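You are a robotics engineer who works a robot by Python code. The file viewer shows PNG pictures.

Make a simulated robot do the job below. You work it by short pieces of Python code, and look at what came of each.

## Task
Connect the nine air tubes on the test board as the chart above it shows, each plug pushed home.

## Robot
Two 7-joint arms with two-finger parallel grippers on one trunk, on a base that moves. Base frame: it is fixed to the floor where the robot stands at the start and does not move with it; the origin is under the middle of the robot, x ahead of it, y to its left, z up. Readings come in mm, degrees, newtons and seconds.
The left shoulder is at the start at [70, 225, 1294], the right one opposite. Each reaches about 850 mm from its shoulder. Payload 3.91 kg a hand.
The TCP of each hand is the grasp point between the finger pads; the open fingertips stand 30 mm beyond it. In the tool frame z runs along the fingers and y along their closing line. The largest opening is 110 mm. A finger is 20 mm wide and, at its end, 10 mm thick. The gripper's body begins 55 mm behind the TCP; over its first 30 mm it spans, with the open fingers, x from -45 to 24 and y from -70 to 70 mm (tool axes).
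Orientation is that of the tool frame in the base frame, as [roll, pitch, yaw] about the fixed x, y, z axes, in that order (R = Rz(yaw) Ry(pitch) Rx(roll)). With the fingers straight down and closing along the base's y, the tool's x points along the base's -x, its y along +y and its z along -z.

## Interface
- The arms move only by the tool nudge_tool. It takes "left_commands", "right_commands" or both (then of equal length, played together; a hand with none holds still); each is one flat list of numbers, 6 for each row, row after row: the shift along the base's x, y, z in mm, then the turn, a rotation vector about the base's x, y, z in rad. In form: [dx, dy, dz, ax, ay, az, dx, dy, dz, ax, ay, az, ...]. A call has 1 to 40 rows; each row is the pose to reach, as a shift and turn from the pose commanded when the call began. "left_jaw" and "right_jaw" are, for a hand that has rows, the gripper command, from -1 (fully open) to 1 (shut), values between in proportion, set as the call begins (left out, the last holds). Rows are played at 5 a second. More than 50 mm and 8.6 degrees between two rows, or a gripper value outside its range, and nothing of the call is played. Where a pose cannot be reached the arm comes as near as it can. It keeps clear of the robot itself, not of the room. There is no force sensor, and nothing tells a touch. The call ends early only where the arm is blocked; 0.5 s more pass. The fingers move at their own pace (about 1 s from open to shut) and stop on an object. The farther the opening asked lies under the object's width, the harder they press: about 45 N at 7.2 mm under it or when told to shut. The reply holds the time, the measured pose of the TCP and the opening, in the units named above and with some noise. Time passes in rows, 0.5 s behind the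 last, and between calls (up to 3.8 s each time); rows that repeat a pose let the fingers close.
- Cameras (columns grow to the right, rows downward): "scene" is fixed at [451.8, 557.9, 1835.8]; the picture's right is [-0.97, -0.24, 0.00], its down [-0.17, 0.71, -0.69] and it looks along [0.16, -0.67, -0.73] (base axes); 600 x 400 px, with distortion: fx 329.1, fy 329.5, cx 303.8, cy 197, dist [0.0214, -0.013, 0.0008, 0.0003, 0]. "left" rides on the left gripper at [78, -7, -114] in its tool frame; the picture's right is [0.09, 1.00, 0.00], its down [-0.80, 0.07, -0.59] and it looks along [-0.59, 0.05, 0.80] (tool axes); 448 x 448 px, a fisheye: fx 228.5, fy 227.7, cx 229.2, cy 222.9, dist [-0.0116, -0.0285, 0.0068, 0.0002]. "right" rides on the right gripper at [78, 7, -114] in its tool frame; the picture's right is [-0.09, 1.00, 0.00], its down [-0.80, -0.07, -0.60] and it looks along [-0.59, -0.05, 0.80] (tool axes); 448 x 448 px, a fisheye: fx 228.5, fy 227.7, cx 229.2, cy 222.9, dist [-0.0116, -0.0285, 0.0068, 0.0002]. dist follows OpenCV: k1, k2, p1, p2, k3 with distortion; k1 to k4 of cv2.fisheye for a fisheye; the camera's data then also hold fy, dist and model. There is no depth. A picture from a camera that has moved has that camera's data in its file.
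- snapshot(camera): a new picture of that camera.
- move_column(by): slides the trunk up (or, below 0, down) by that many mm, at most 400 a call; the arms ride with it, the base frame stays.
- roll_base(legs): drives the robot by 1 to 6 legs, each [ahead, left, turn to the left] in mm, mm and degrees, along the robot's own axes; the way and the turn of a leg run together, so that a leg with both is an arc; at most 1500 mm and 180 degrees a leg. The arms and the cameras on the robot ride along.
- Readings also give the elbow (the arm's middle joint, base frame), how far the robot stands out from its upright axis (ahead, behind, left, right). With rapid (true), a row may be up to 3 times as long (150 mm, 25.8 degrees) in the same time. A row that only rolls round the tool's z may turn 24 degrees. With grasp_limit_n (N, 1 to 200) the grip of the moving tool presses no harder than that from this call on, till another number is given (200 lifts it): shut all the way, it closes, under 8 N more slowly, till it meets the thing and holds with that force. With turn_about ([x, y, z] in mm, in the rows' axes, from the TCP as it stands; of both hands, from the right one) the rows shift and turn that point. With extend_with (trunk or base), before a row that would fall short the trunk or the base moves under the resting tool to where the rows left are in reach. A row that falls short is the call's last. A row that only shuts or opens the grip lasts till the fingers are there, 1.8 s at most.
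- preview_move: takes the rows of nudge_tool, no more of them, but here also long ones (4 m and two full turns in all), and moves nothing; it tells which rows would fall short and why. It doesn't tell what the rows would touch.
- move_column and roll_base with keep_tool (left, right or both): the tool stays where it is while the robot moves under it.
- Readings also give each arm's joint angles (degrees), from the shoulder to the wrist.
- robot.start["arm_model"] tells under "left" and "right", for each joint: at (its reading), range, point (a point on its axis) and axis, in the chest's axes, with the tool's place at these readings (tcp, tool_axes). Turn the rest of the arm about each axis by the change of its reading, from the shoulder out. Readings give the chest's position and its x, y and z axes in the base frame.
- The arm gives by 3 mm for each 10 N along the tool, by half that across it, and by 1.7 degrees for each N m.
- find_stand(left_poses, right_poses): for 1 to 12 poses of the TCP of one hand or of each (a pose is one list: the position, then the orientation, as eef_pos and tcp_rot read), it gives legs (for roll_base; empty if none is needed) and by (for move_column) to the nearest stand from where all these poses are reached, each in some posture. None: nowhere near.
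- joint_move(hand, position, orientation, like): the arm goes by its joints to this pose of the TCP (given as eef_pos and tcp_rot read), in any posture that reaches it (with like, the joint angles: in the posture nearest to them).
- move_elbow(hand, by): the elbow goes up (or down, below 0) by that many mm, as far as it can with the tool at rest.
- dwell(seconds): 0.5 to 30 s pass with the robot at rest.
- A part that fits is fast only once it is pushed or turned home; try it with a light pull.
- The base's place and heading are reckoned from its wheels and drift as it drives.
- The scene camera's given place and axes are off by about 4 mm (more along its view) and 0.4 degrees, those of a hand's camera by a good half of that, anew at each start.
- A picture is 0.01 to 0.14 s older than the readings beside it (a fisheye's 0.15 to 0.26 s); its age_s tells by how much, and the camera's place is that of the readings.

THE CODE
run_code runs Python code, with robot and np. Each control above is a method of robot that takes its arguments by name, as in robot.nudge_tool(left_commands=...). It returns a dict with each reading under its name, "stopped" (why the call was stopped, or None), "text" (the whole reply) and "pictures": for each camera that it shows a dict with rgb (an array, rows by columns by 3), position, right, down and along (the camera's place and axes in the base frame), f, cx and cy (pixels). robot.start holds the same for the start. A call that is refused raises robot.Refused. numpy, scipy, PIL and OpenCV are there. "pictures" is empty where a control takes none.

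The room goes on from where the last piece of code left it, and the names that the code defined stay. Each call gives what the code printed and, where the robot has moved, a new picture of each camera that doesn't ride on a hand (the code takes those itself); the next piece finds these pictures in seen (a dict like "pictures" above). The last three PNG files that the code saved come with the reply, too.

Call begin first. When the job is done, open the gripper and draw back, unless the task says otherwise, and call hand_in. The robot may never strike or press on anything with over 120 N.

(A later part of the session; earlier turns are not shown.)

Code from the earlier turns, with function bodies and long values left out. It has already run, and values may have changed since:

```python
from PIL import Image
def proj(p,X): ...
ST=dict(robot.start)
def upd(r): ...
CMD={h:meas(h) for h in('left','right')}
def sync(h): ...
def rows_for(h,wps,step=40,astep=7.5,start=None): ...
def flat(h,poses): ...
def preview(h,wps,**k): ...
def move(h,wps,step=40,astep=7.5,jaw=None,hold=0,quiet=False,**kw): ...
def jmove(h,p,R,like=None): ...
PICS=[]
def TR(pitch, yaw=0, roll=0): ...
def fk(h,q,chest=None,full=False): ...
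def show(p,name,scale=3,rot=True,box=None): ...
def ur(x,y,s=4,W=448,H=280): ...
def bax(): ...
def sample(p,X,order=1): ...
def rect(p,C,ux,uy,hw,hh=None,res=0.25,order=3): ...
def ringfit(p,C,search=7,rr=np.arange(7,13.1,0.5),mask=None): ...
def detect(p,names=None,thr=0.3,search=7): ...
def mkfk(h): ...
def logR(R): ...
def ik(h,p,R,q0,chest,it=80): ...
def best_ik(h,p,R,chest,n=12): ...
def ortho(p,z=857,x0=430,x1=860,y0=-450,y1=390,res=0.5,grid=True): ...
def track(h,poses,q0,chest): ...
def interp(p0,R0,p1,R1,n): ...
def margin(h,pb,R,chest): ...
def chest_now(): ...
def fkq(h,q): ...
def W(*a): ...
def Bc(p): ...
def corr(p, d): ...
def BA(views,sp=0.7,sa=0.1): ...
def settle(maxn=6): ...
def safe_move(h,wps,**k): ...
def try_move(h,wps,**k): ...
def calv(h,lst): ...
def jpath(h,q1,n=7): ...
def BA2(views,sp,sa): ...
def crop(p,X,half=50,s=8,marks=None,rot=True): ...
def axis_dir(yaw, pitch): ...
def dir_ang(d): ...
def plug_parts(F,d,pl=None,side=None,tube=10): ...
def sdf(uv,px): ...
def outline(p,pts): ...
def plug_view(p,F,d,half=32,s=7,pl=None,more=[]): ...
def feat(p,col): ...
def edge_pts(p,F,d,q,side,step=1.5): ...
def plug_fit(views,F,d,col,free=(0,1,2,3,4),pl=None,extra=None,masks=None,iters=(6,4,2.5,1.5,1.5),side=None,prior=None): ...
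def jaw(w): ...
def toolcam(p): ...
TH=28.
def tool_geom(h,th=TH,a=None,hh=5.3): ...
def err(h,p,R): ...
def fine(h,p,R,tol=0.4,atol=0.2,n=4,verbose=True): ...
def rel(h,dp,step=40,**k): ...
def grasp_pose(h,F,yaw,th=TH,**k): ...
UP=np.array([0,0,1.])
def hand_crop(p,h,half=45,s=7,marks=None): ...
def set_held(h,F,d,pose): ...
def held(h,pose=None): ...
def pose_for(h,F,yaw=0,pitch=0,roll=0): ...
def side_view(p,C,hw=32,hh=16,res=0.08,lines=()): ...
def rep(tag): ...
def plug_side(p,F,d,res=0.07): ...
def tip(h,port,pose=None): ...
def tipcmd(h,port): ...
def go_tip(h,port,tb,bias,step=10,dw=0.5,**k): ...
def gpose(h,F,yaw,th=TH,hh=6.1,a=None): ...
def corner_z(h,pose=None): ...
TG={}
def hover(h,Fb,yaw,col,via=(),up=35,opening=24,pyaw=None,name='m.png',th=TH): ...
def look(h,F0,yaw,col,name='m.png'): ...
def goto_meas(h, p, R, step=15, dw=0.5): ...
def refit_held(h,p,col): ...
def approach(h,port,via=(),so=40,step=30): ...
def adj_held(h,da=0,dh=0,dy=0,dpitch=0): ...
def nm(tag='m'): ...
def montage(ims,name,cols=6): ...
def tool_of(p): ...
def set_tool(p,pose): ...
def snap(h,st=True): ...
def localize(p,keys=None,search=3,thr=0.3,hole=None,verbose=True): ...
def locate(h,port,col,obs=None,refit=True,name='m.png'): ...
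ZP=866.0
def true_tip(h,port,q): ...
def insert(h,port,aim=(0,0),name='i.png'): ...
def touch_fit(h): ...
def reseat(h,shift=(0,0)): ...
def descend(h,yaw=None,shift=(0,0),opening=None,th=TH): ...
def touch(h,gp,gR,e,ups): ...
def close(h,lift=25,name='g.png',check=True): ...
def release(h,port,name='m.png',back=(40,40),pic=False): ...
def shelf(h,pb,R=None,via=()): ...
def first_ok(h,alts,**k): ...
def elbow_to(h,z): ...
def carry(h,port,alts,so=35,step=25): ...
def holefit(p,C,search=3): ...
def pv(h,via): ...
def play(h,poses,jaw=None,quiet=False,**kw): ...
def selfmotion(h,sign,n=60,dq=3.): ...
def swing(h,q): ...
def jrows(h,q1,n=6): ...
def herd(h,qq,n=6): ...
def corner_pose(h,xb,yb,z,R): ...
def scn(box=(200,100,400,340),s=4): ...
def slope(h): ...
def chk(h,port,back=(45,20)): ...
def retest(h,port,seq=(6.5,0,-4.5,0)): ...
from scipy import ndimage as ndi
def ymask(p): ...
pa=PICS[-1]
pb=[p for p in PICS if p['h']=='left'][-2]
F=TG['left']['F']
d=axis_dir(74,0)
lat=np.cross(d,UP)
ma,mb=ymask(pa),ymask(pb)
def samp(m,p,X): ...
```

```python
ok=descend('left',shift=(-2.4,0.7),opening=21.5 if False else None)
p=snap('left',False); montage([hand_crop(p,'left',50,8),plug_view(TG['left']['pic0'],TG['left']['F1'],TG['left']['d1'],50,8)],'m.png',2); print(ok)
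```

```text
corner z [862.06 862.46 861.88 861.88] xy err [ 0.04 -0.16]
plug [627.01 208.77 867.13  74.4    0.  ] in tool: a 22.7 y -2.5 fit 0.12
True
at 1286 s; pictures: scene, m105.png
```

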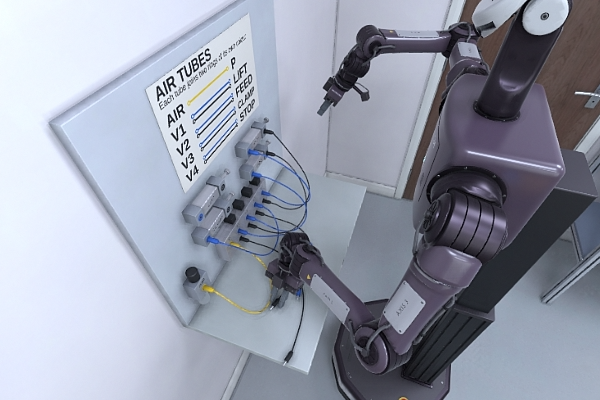

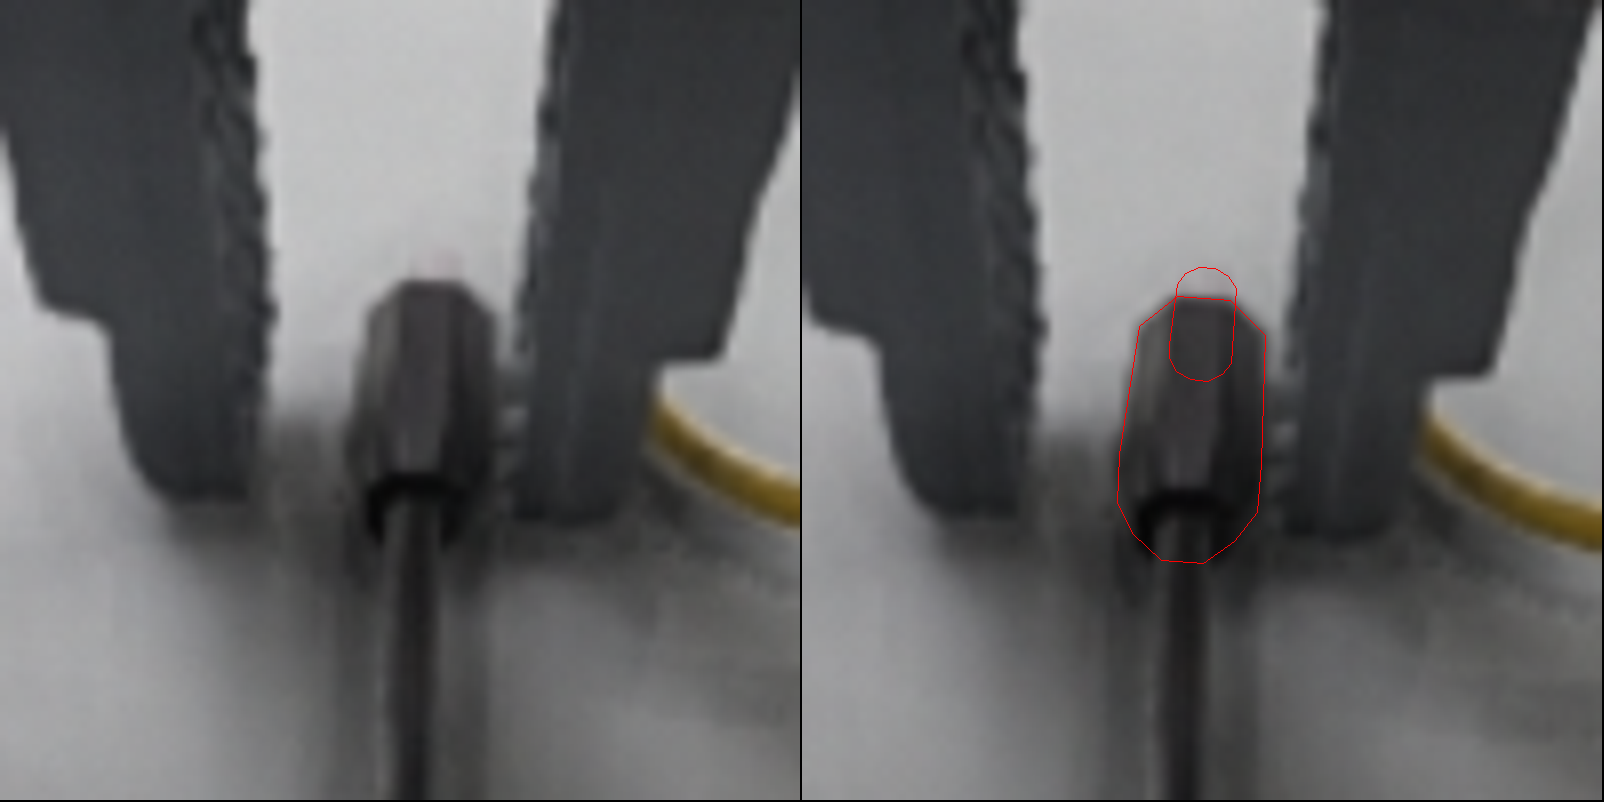

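```python
z0=corner_z('left'); rel('left',-1.5*UP,quiet=True); upd(robot.dwell(seconds=0.5)); print(z0,corner_z('left'),corner_z('left',CMD['left']))
touch_fit('left')
close('left',lift=20)
```

```text
861.8761989068577 861.7851942240043 857.4409827949567
plug [627.01 208.82 867.08  74.44   0.  ] in tool: a 22.8 y -2.5 fit 0.13
grip 11.3 11.3
axial refit 0.8 a 23.6
at 1291 s; pictures: scene, g106.png
```

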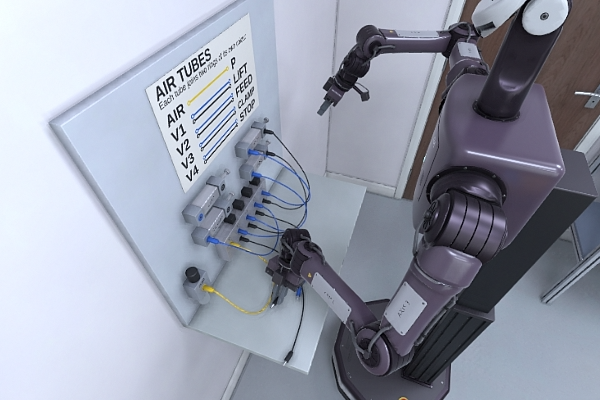

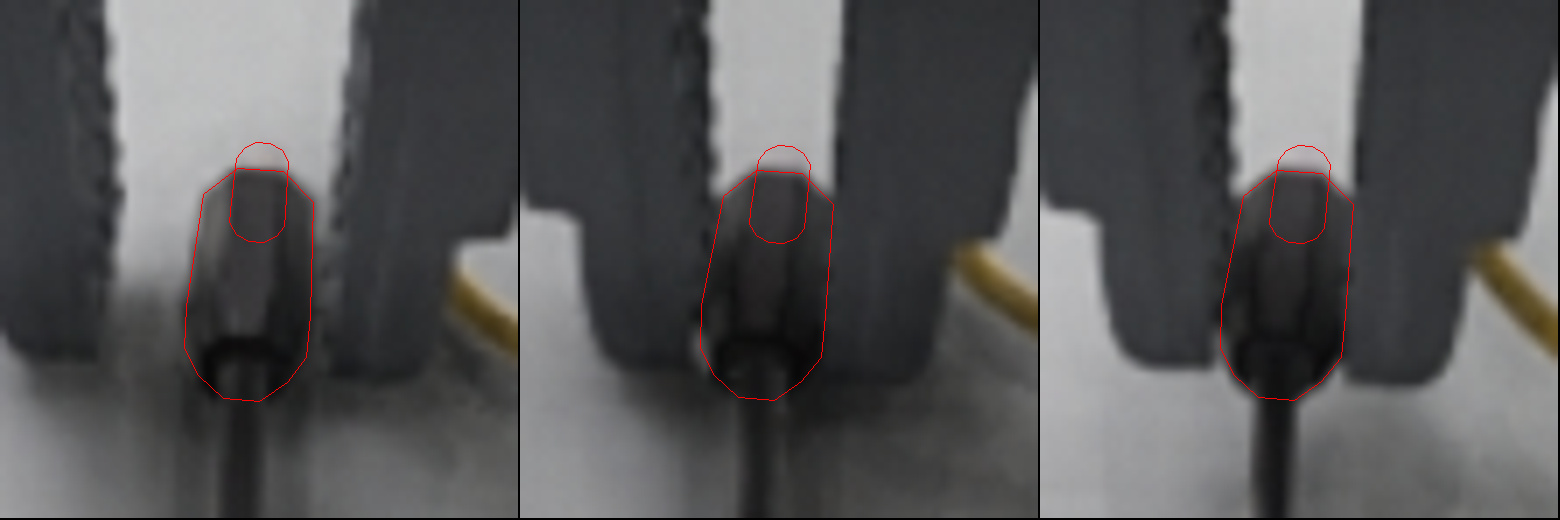

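```python
first_ok('left',[pv('left',[(605,205,900,65),(595,190,940,40),(595,165,990,10)])],step=12,astep=5)
print(slope('left'),ST['left_joint angles'],Bc(ST['left_elbow']))
a=scn((180,160,380,400))
elbow_to('left',1300)
montage([a,scn((180,160,380,400))],'s.png',2)
```

```text
left t 1294.8 pos [ 565.97  162.48 1015.2 ] err [-0.69  3.14  0.3 ] grip 11.3 q [-10.8, 38.4, -20.6, 128.3, -45.0, -76.5, 93.6]
[19.2  5.4  2.9] [-10.8, 38.4, -20.6, 128.3, -45.0, -76.5, 93.6] [ 228.61  381.97 1170.3 ]
elbow None [52.5, 55.7, -85.3, 126.0, -67.3, -59.7, 157.7] [ 403.22  436.05 1299.5 ]
at 1297 s; pictures: scene, s107.png
```

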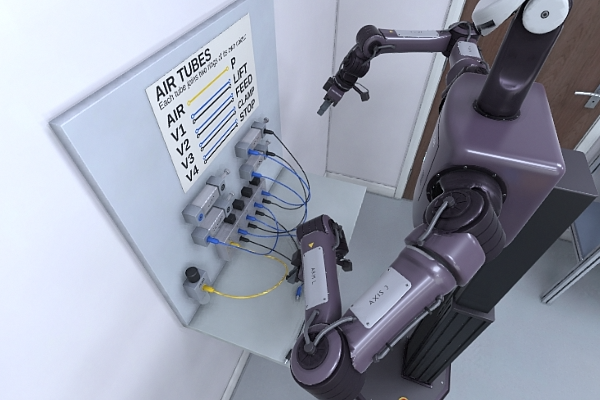

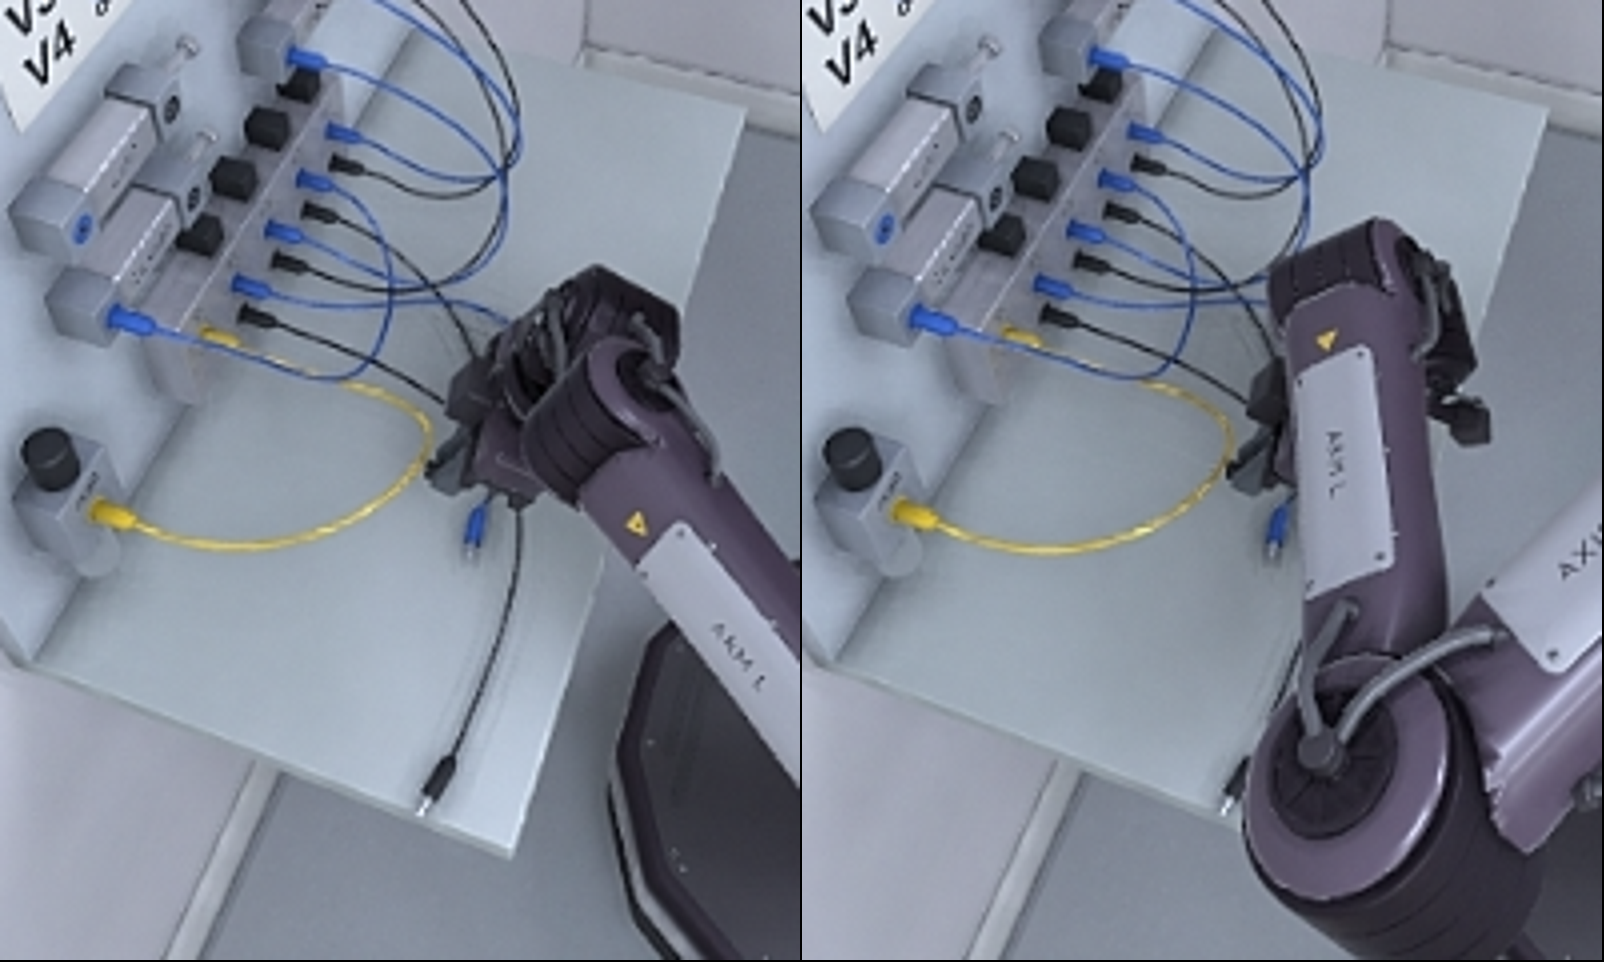

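```python
i=carry('left','CLAMPk',[[(640,120,1075,0,0),(715,90,1115,0,0)],[(640,120,1075,-10,12),(715,90,1115,-5,5)]],so=32,step=14)
print(i,ST['left_joint angles'],Bc(ST['left_elbow']))
p=locate('left','CLAMPk','k')
big=np.array(Image.fromarray(p['rgb']).resize((896,896),Image.BICUBIC).rotate(180))
montage([big,scn((180,160,380,400))],'s.png',2)
chk('left','CLAMPk')
```

```text
left t 1301.5 pos [ 740.57   86.52 1138.6 ] err [-0.46  1.75 -1.49] grip 11.3 q [89.7, 35.0, -95.0, 101.7, -72.6, -27.6, 153.6]
0 [89.7, 35.0, -95.0, 101.7, -72.6, -27.6, 153.6] [ 510.9   353.79 1404.5 ]
axial refit -0.4 a 23.2
loc left ['CLAMPk'] shift [ 0.29 -0.42  0.62] [-0.01 -0.01 -0.  ] res 0.01
OFF [-0.6  -0.67  0.42] tip [-20.53   1.01  -1.11] [-0.3  0.1]
every row is in reach
at 1303 s; pictures: scene, m108.png, s109.png
```

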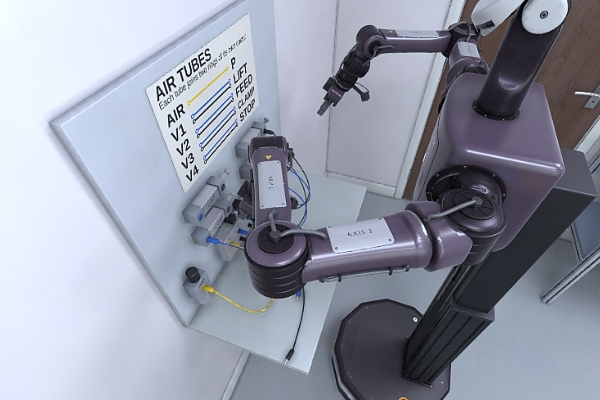

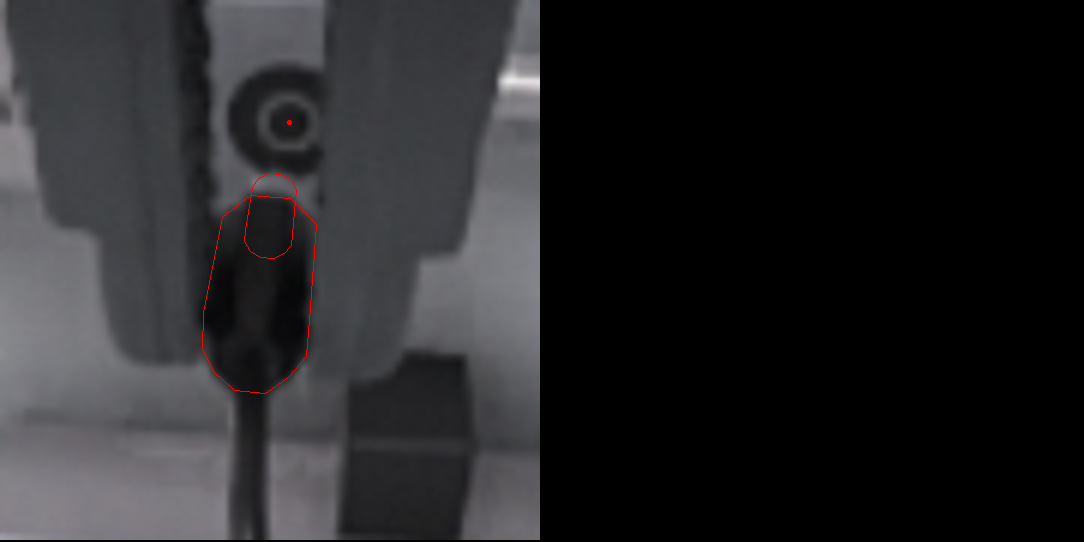

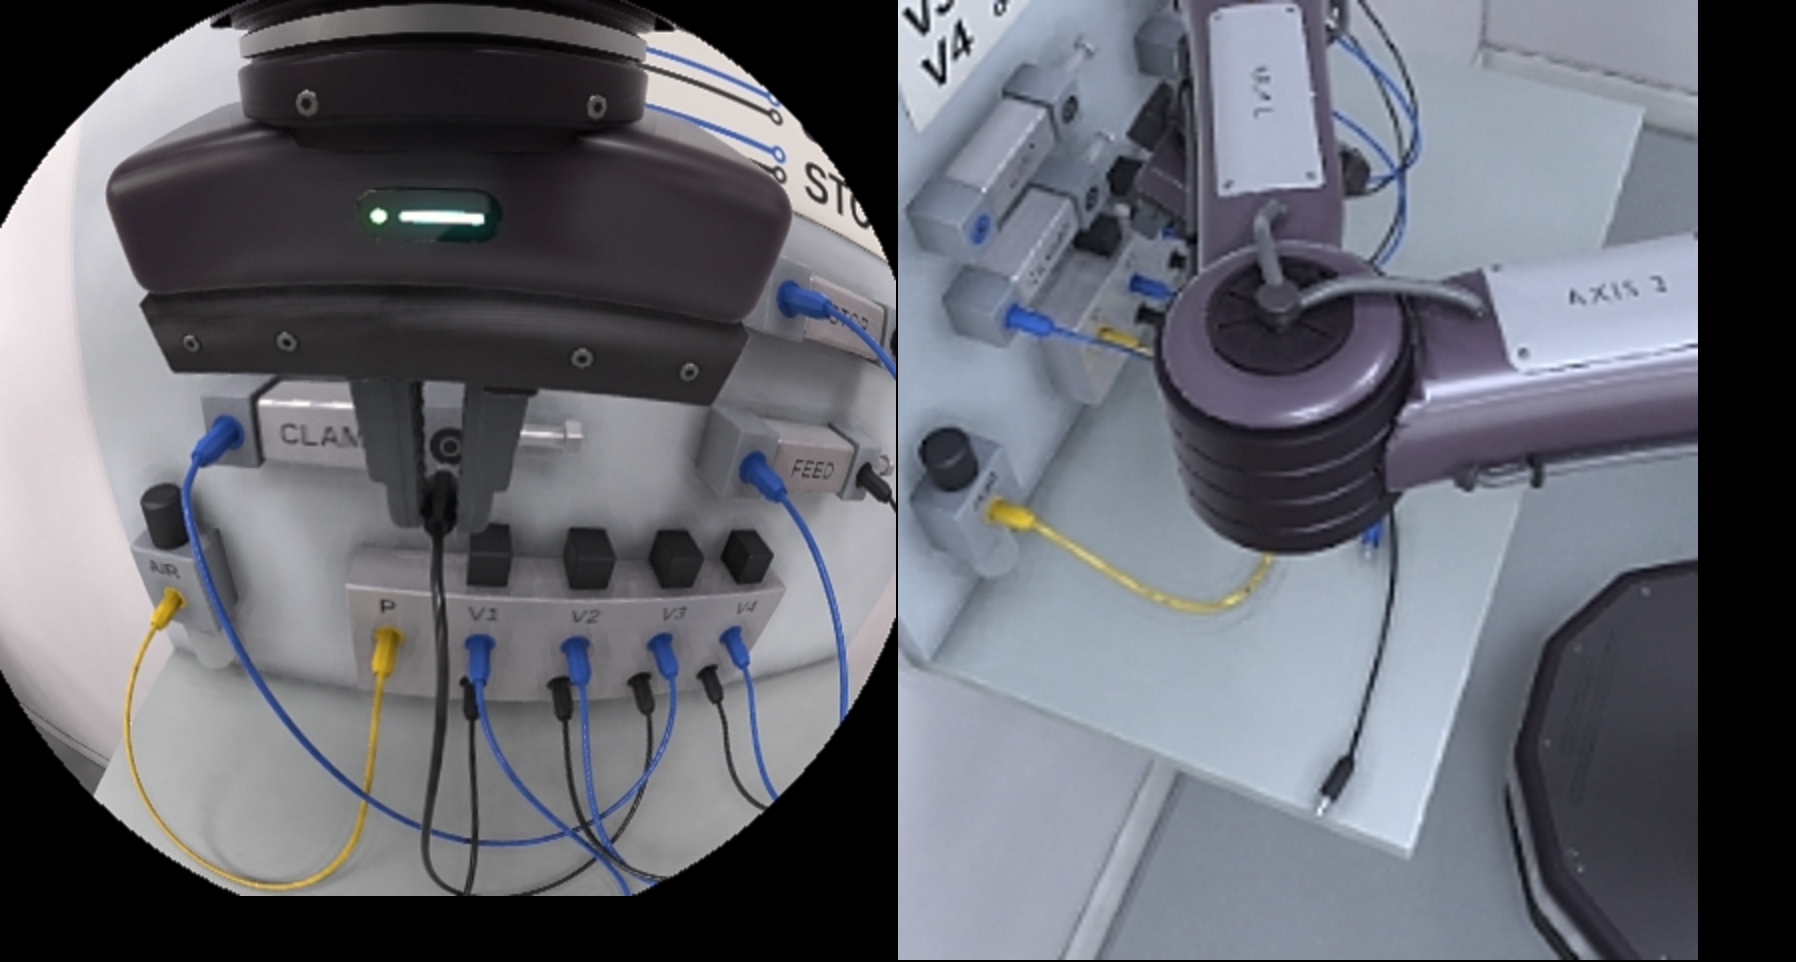

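```python
if insert('left','CLAMPk'):
    release('left','CLAMPk',pic=True,back=(45,20))
    p=shelf('left',(545,190,1050),via=[(W(640,140,1180),TR(25,0))])
```

```text
fix ['CLAMPk'] [-16.62  -0.73   0.95] [-0.15  0.95 -0.58]
 fix ['CLAMPk'] [-14.09   1.15   0.29] [-0.24  2.1  -0.29]
 fix ['CLAMPk'] [-11.97  -0.26  -0.21] [-1.17  1.26 -0.64]
enter 0 [(-4.0, -0.2, 0.9), (1.0, 0.2, 1.1), (1.8, 1.3, 1.7), (3.0, 1.5, 0.7), (8.1, -0.2, 0.2)]
push [ 8.2  8.7 12.7 12.8 12.7] at [12.71  0.04  0.07] grip 11.3
pull [12.78  0.07  0.26]
no rings
GOOD
no rings
at 1331 s; pictures: scene, i110.png, m111.png, o112.png
```

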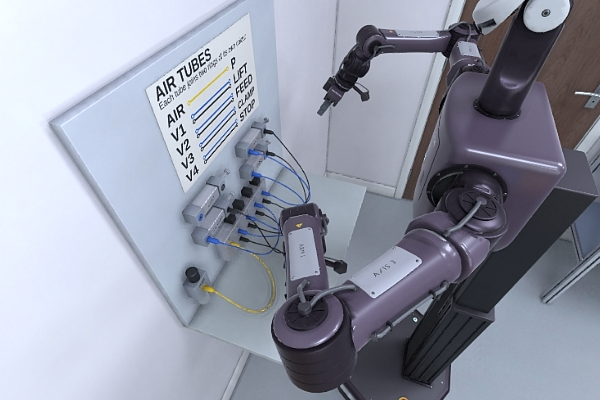

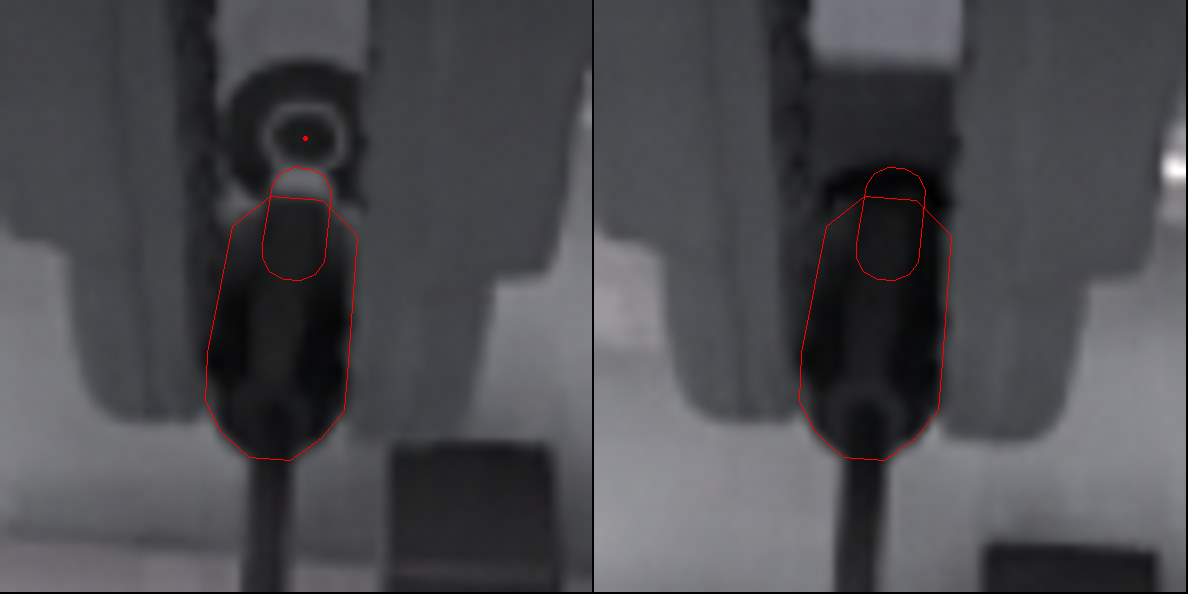

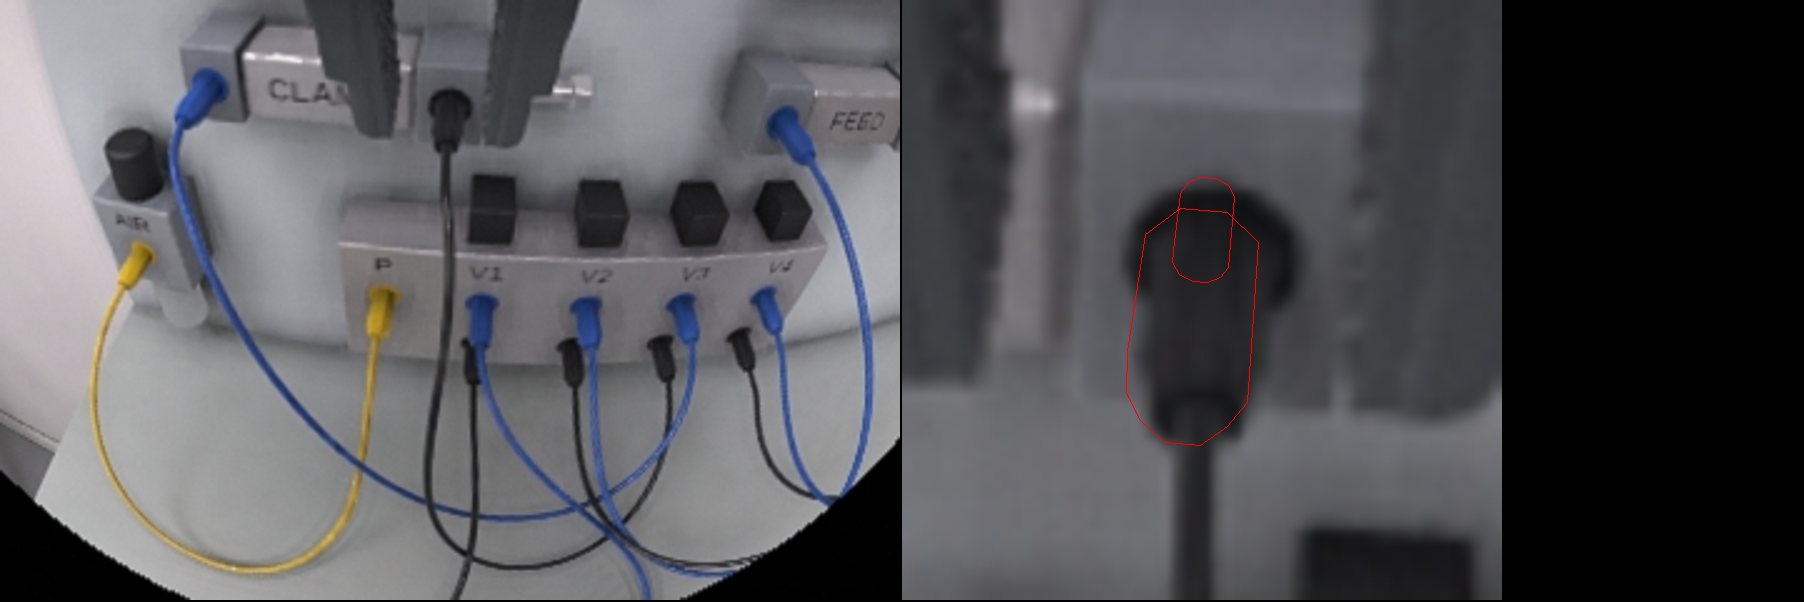

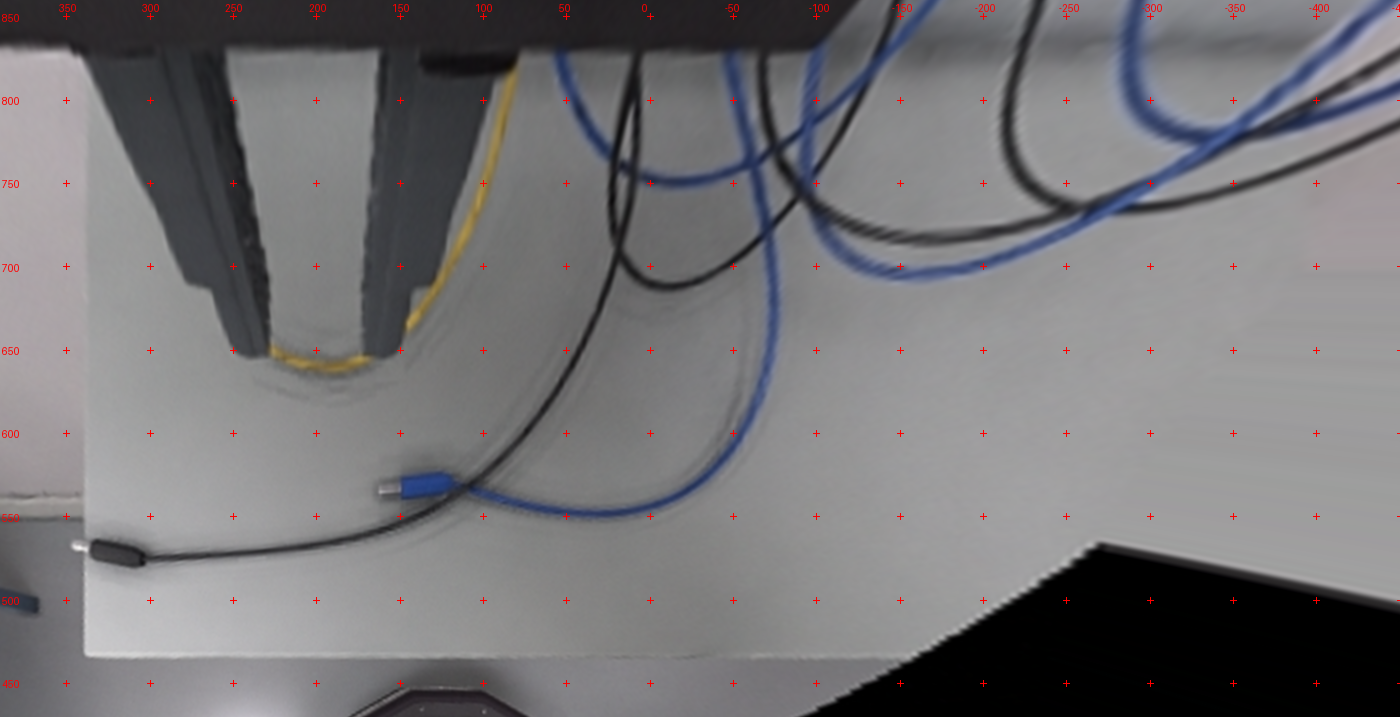

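```python
safe_move('left',[(W(590,240,1010),TR(30,0))])
elbow_to('left',1200)
if ST['left_elbow'][2]<1260:
    hover('left',(531,335),78,'k',via=[(W(560,300,975),TR(28,50))],opening=24)
    print(ST['left_joint angles'],Bc(ST['left_elbow']))
```

```text
left t 1331.9 pos [ 592.92  240.53 1011.4 ] err [2.92 0.53 1.4 ] grip 24.0 q [84.0, 73.8, -124.7, 125.3, -27.2, -42.0, 118.9]
elbow None [-20.0, 45.2, -3.5, 123.6, -44.6, -54.4, 78.6] [ 198.43  415.48 1207.5 ]
left t 1337.9 pos [523.75 309.86 925.5 ] err [-2.55  0.11 -0.14] grip 24.0 q [-19.2, 38.0, -18.3, 111.4, -3.6, -87.8, 112.8]
plug [528.83 333.84 866.    77.62   0.  ] 0.14
[-19.2, 38.0, -18.3, 111.4, -3.7, -87.7, 112.8] [ 190.44  382.16 1180.7 ]
at 1339 s; pictures: scene, m113.png
```

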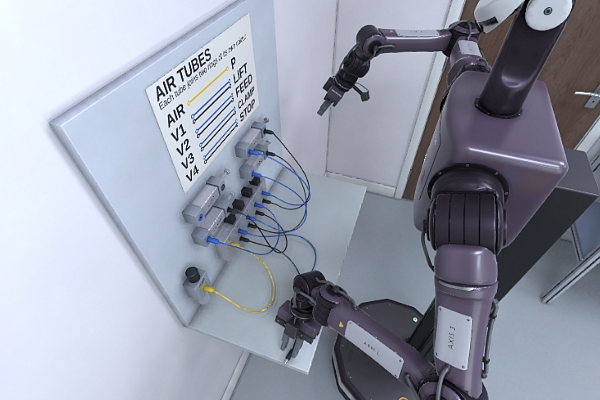

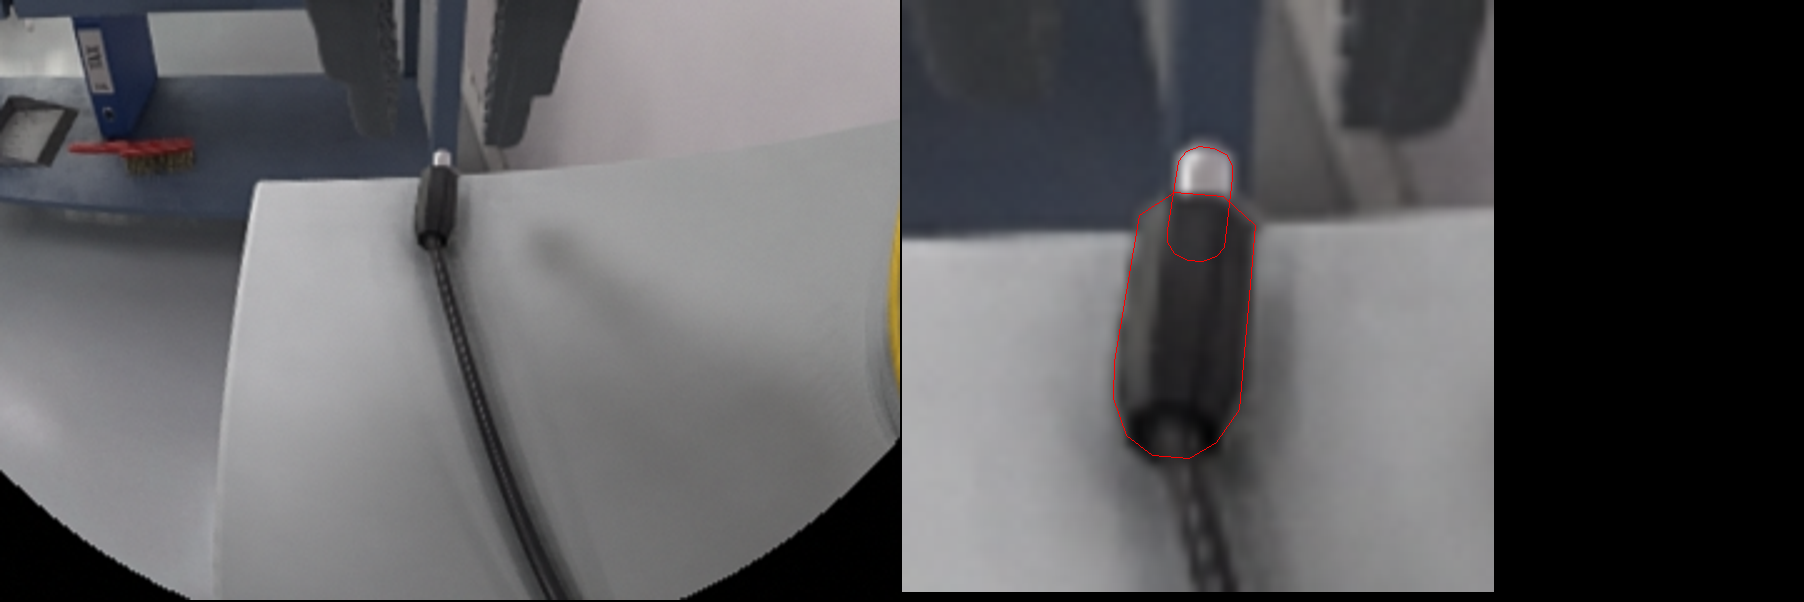

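```python
if descend('left'):
    close('left')
    first_ok('left',[pv('left',[(545,295,940,50),(590,225,1000,5)])],step=16,astep=6)
    print(slope('left'),ST['left_joint angles'],Bc(ST['left_elbow']))
```

```text
corner z [862.17 860.67 860.69] xy err [-0.35  1.14]
plug [529.83 334.95 866.26  78.3    0.  ] in tool: a 23.4 y -0.6 fit 0.15
grip 11.4 11.4
axial refit 0.6 a 24.0
left t 1353.4 pos [ 562.85  221.71 1026.2 ] err [ 1.95 -0.09  1.29] grip 11.4 q [-22.9, 40.7, -2.0, 129.9, -50.5, -63.1, 86.3]
[29.6 36.6 30.8] [-22.9, 40.7, -2.0, 129.9, -50.5, -63.1, 86.3] [ 181.97  400.93 1199.3 ]
at 1353 s; pictures: scene, g114.png
```

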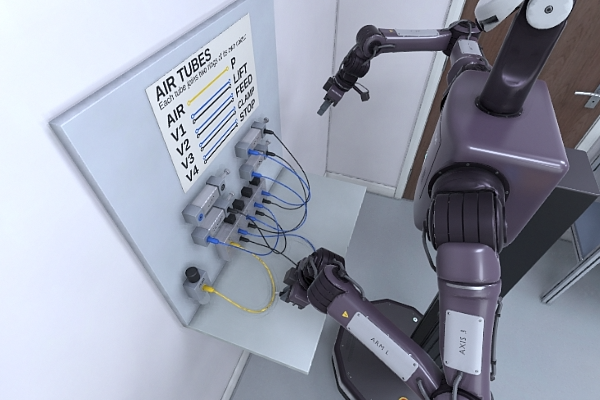

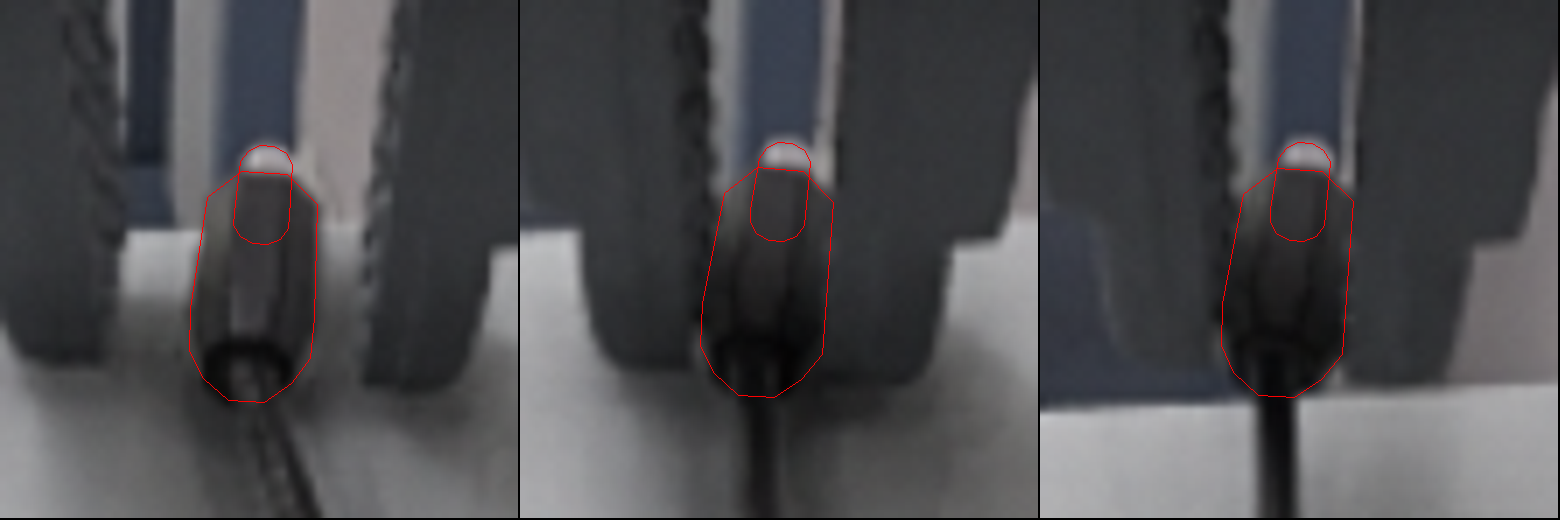

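```python
elbow_to('left',1320)
i=carry('left','LIFTk',[[(620,150,1110,0,5),(690,95,1195,0,5),(730,85,1205,0,0)],[(620,150,1110,-10,20),(690,95,1195,-10,15),(730,85,1205,-5,5)]],so=32,step=16)
print(i,ST['left_joint angles'],Bc(ST['left_elbow']))
p=locate('left','LIFTk','k')
big=np.array(Image.fromarray(p['rgb']).resize((896,896),Image.BICUBIC).rotate(180))
montage([big,scn((180,160,380,400))],'s.png',2)
chk('left','LIFTk')
```

```text
elbow None [12.3, 71.9, -45.9, 130.5, -45.3, -53.3, 118.9] [ 291.58  483.14 1312.  ]
left t 1360.4 pos [ 739.92   85.14 1229.5 ] err [-0.74  0.36 -0.61] grip 11.4 q [109.0, 33.5, -103.0, 104.5, -74.2, -12.5, 160.4]
0 [109.0, 33.5, -103.0, 104.5, -74.2, -12.5, 160.4] [ 501.75  350.13 1493.  ]
axial refit 0.0 a 24.0
loc left ['LIFTb', 'LIFTk'] shift [-0.01 -0.55  0.83] [-0.02 -0.01  0.07] res 0.06
OFF [ 0.42 -0.12  1.05] tip [-19.03   0.11   0.61] [-0.2  0.3]
every row is in reach
at 1361 s; pictures: scene, m115.png, s116.png
```

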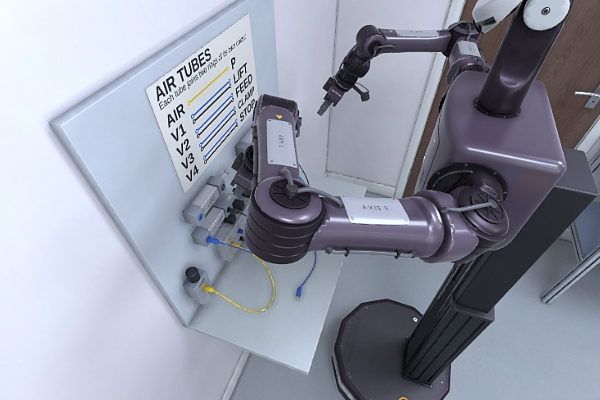

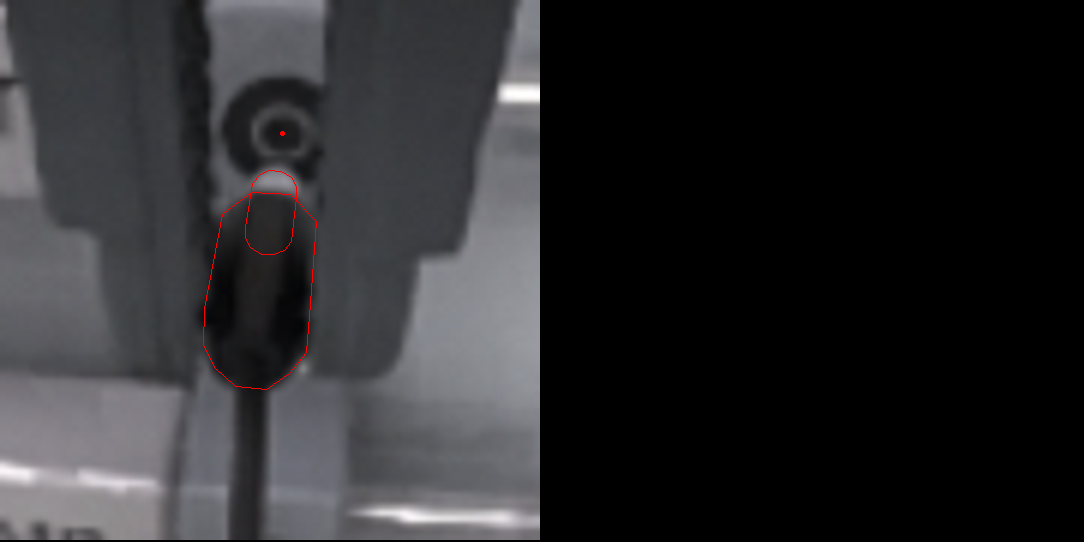

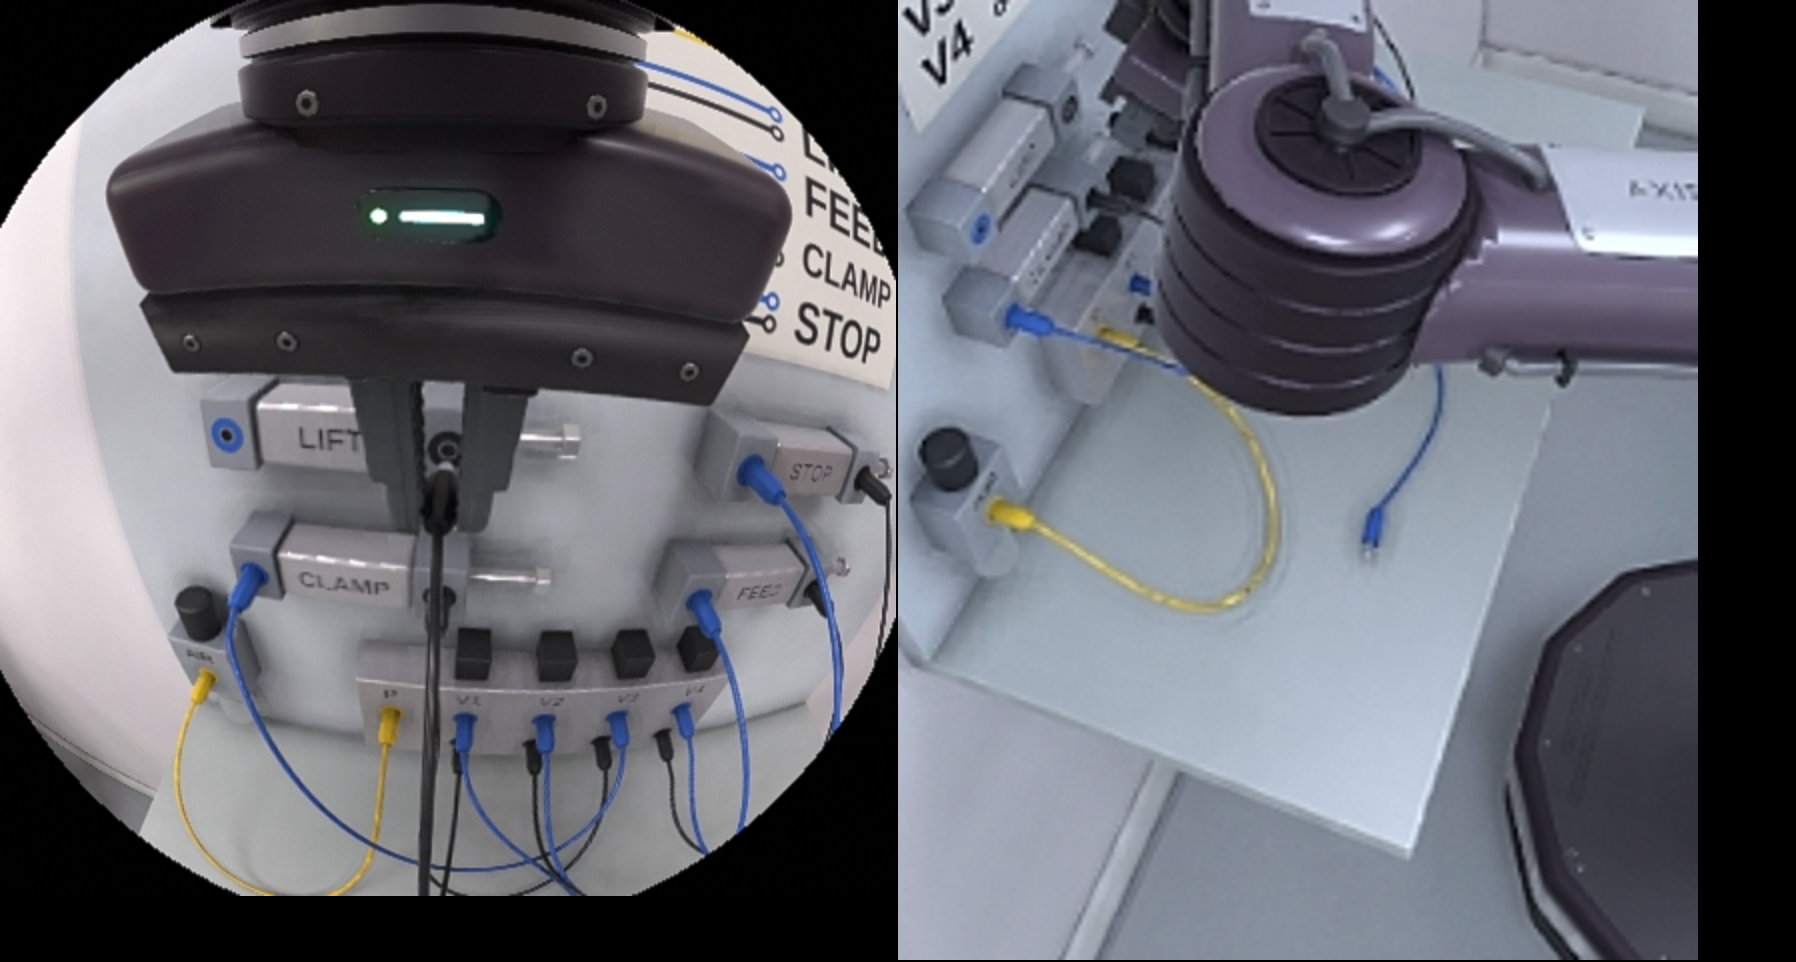

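```python
if insert('left','LIFTk'):
    release('left','LIFTk',pic=True,back=(45,20))
    safe_move('left',[(W(690,170,1270),TR(30,0)),(W(640,240,1180),TR(30,0)),(W(590,240,1010),TR(30,0))],step=35)
    elbow_to('left',1200)
```

```text
fix ['LIFTb', 'LIFTk'] [-18.31   0.66  -1.06] [-1.75  0.89 -1.51]
 fix ['LIFTb', 'LIFTk'] [-13.71   0.25   1.09] [-1.46  1.14 -0.42]
 fix ['LIFTb', 'LIFTk'] [-10.85  -0.16   0.9 ] [-1.45  0.85 -0.07]
enter 0 [(-2.4, -0.9, 0.6), (-1.8, -2.0, 0.9), (-0.3, -2.1, 0.2), (2.9, 0.4, -0.1), (5.6, -0.2, -1.5)]
push [ 8.2  9.9 11.7 13.2 13.3] at [13.33  0.09 -0.89] grip 11.4
pull [13.22  0.07 -0.78]
camera at home [13.88  0.42 -0.79] ['LIFTb']
GOOD
left t 1387.3 pos [ 588.55  244.46 1007.7 ] err [-1.45  4.46 -2.3 ] grip 24.4 q [81.7, 74.2, -123.9, 124.8, -25.3, -42.1, 117.0]
elbow None [-21.2, 45.2, -3.2, 123.6, -43.4, -54.2, 77.4] [ 195.77  415.88 1211.8 ]
at 1391 s; pictures: scene, i117.png, m118.png
```

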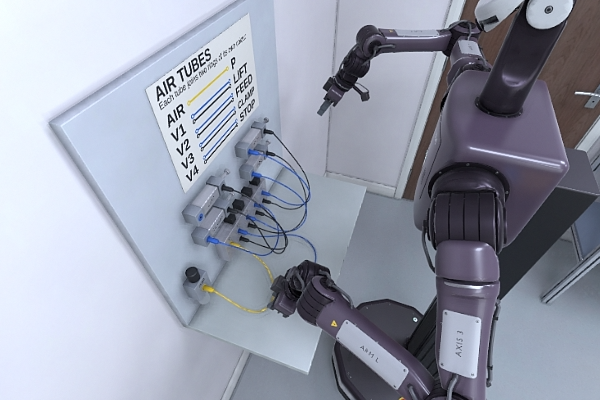

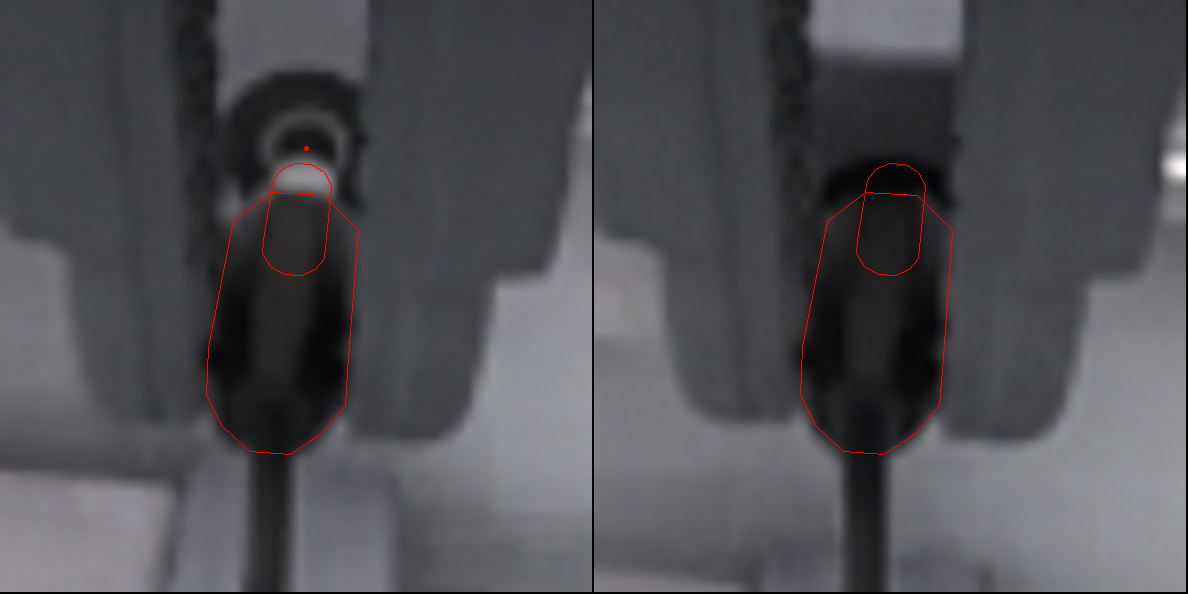

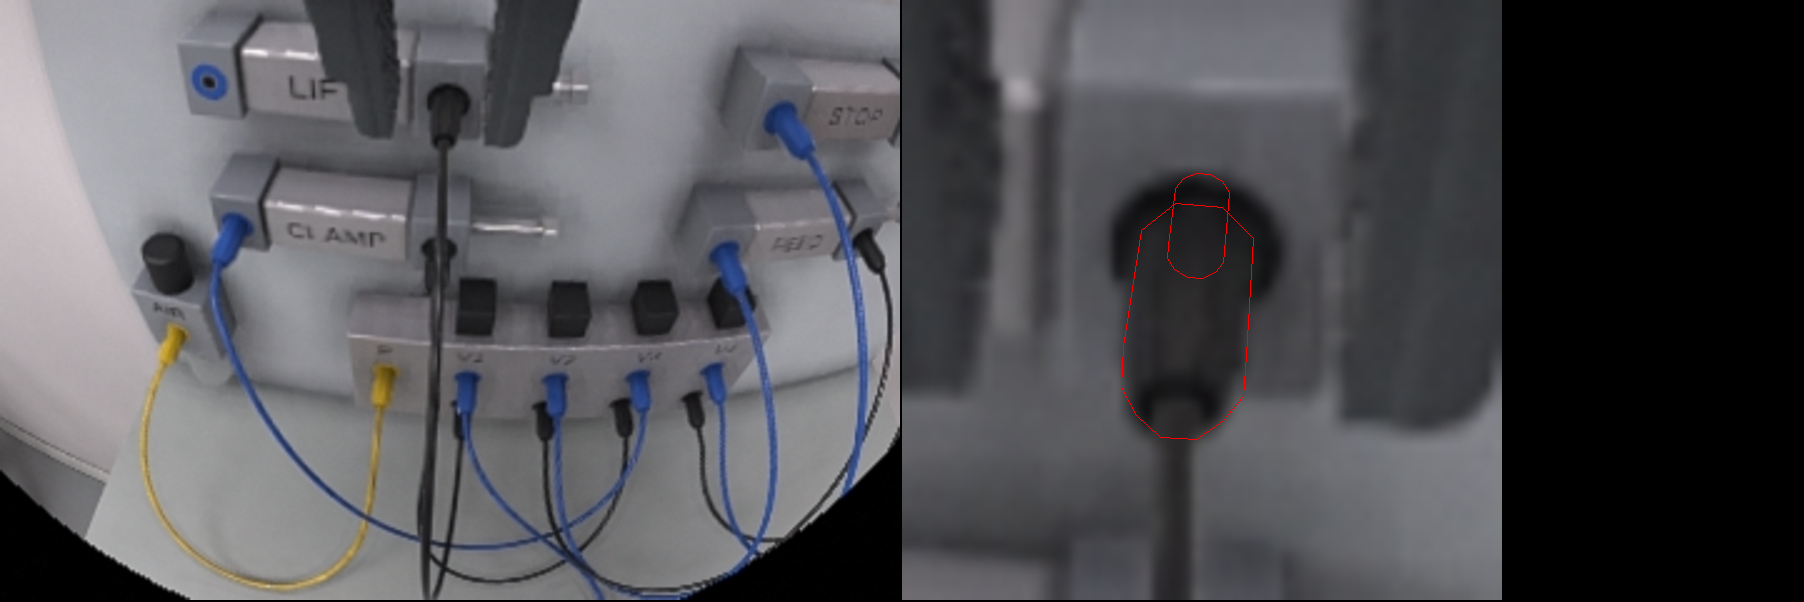

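```python
gp,gR=gpose('left',W(567,149,ZP),96,TH)
via=[(W(555,230,975),TR(28,50)),(W(550,170,940),TR(28,90))]
t=preview('left',via+[(gp+35*UP,gR),(gp-4*UP,gR)]); print(t[:250])
if 'every row' in t:
    hover('left',(567,149),96,'b',via=via,opening=24)
    print(ST['left_joint angles'],Bc(ST['left_elbow']))
```

```text
every row is in reach
left t 1394.2 pos [568.74 124.86 925.2 ] err [-1.6   1.33 -0.44] grip 24.4 q [10.1, 18.8, -47.8, 93.2, 7.4, -108.4, 132.4]
plug [566.07 150.15 866.    97.27   0.  ] 0.13
[10.1, 18.8, -47.8, 93.2, 7.4, -108.4, 132.3] [ 316.54  285.79 1133.3 ]
at 1396 s; pictures: scene, m119.png
```

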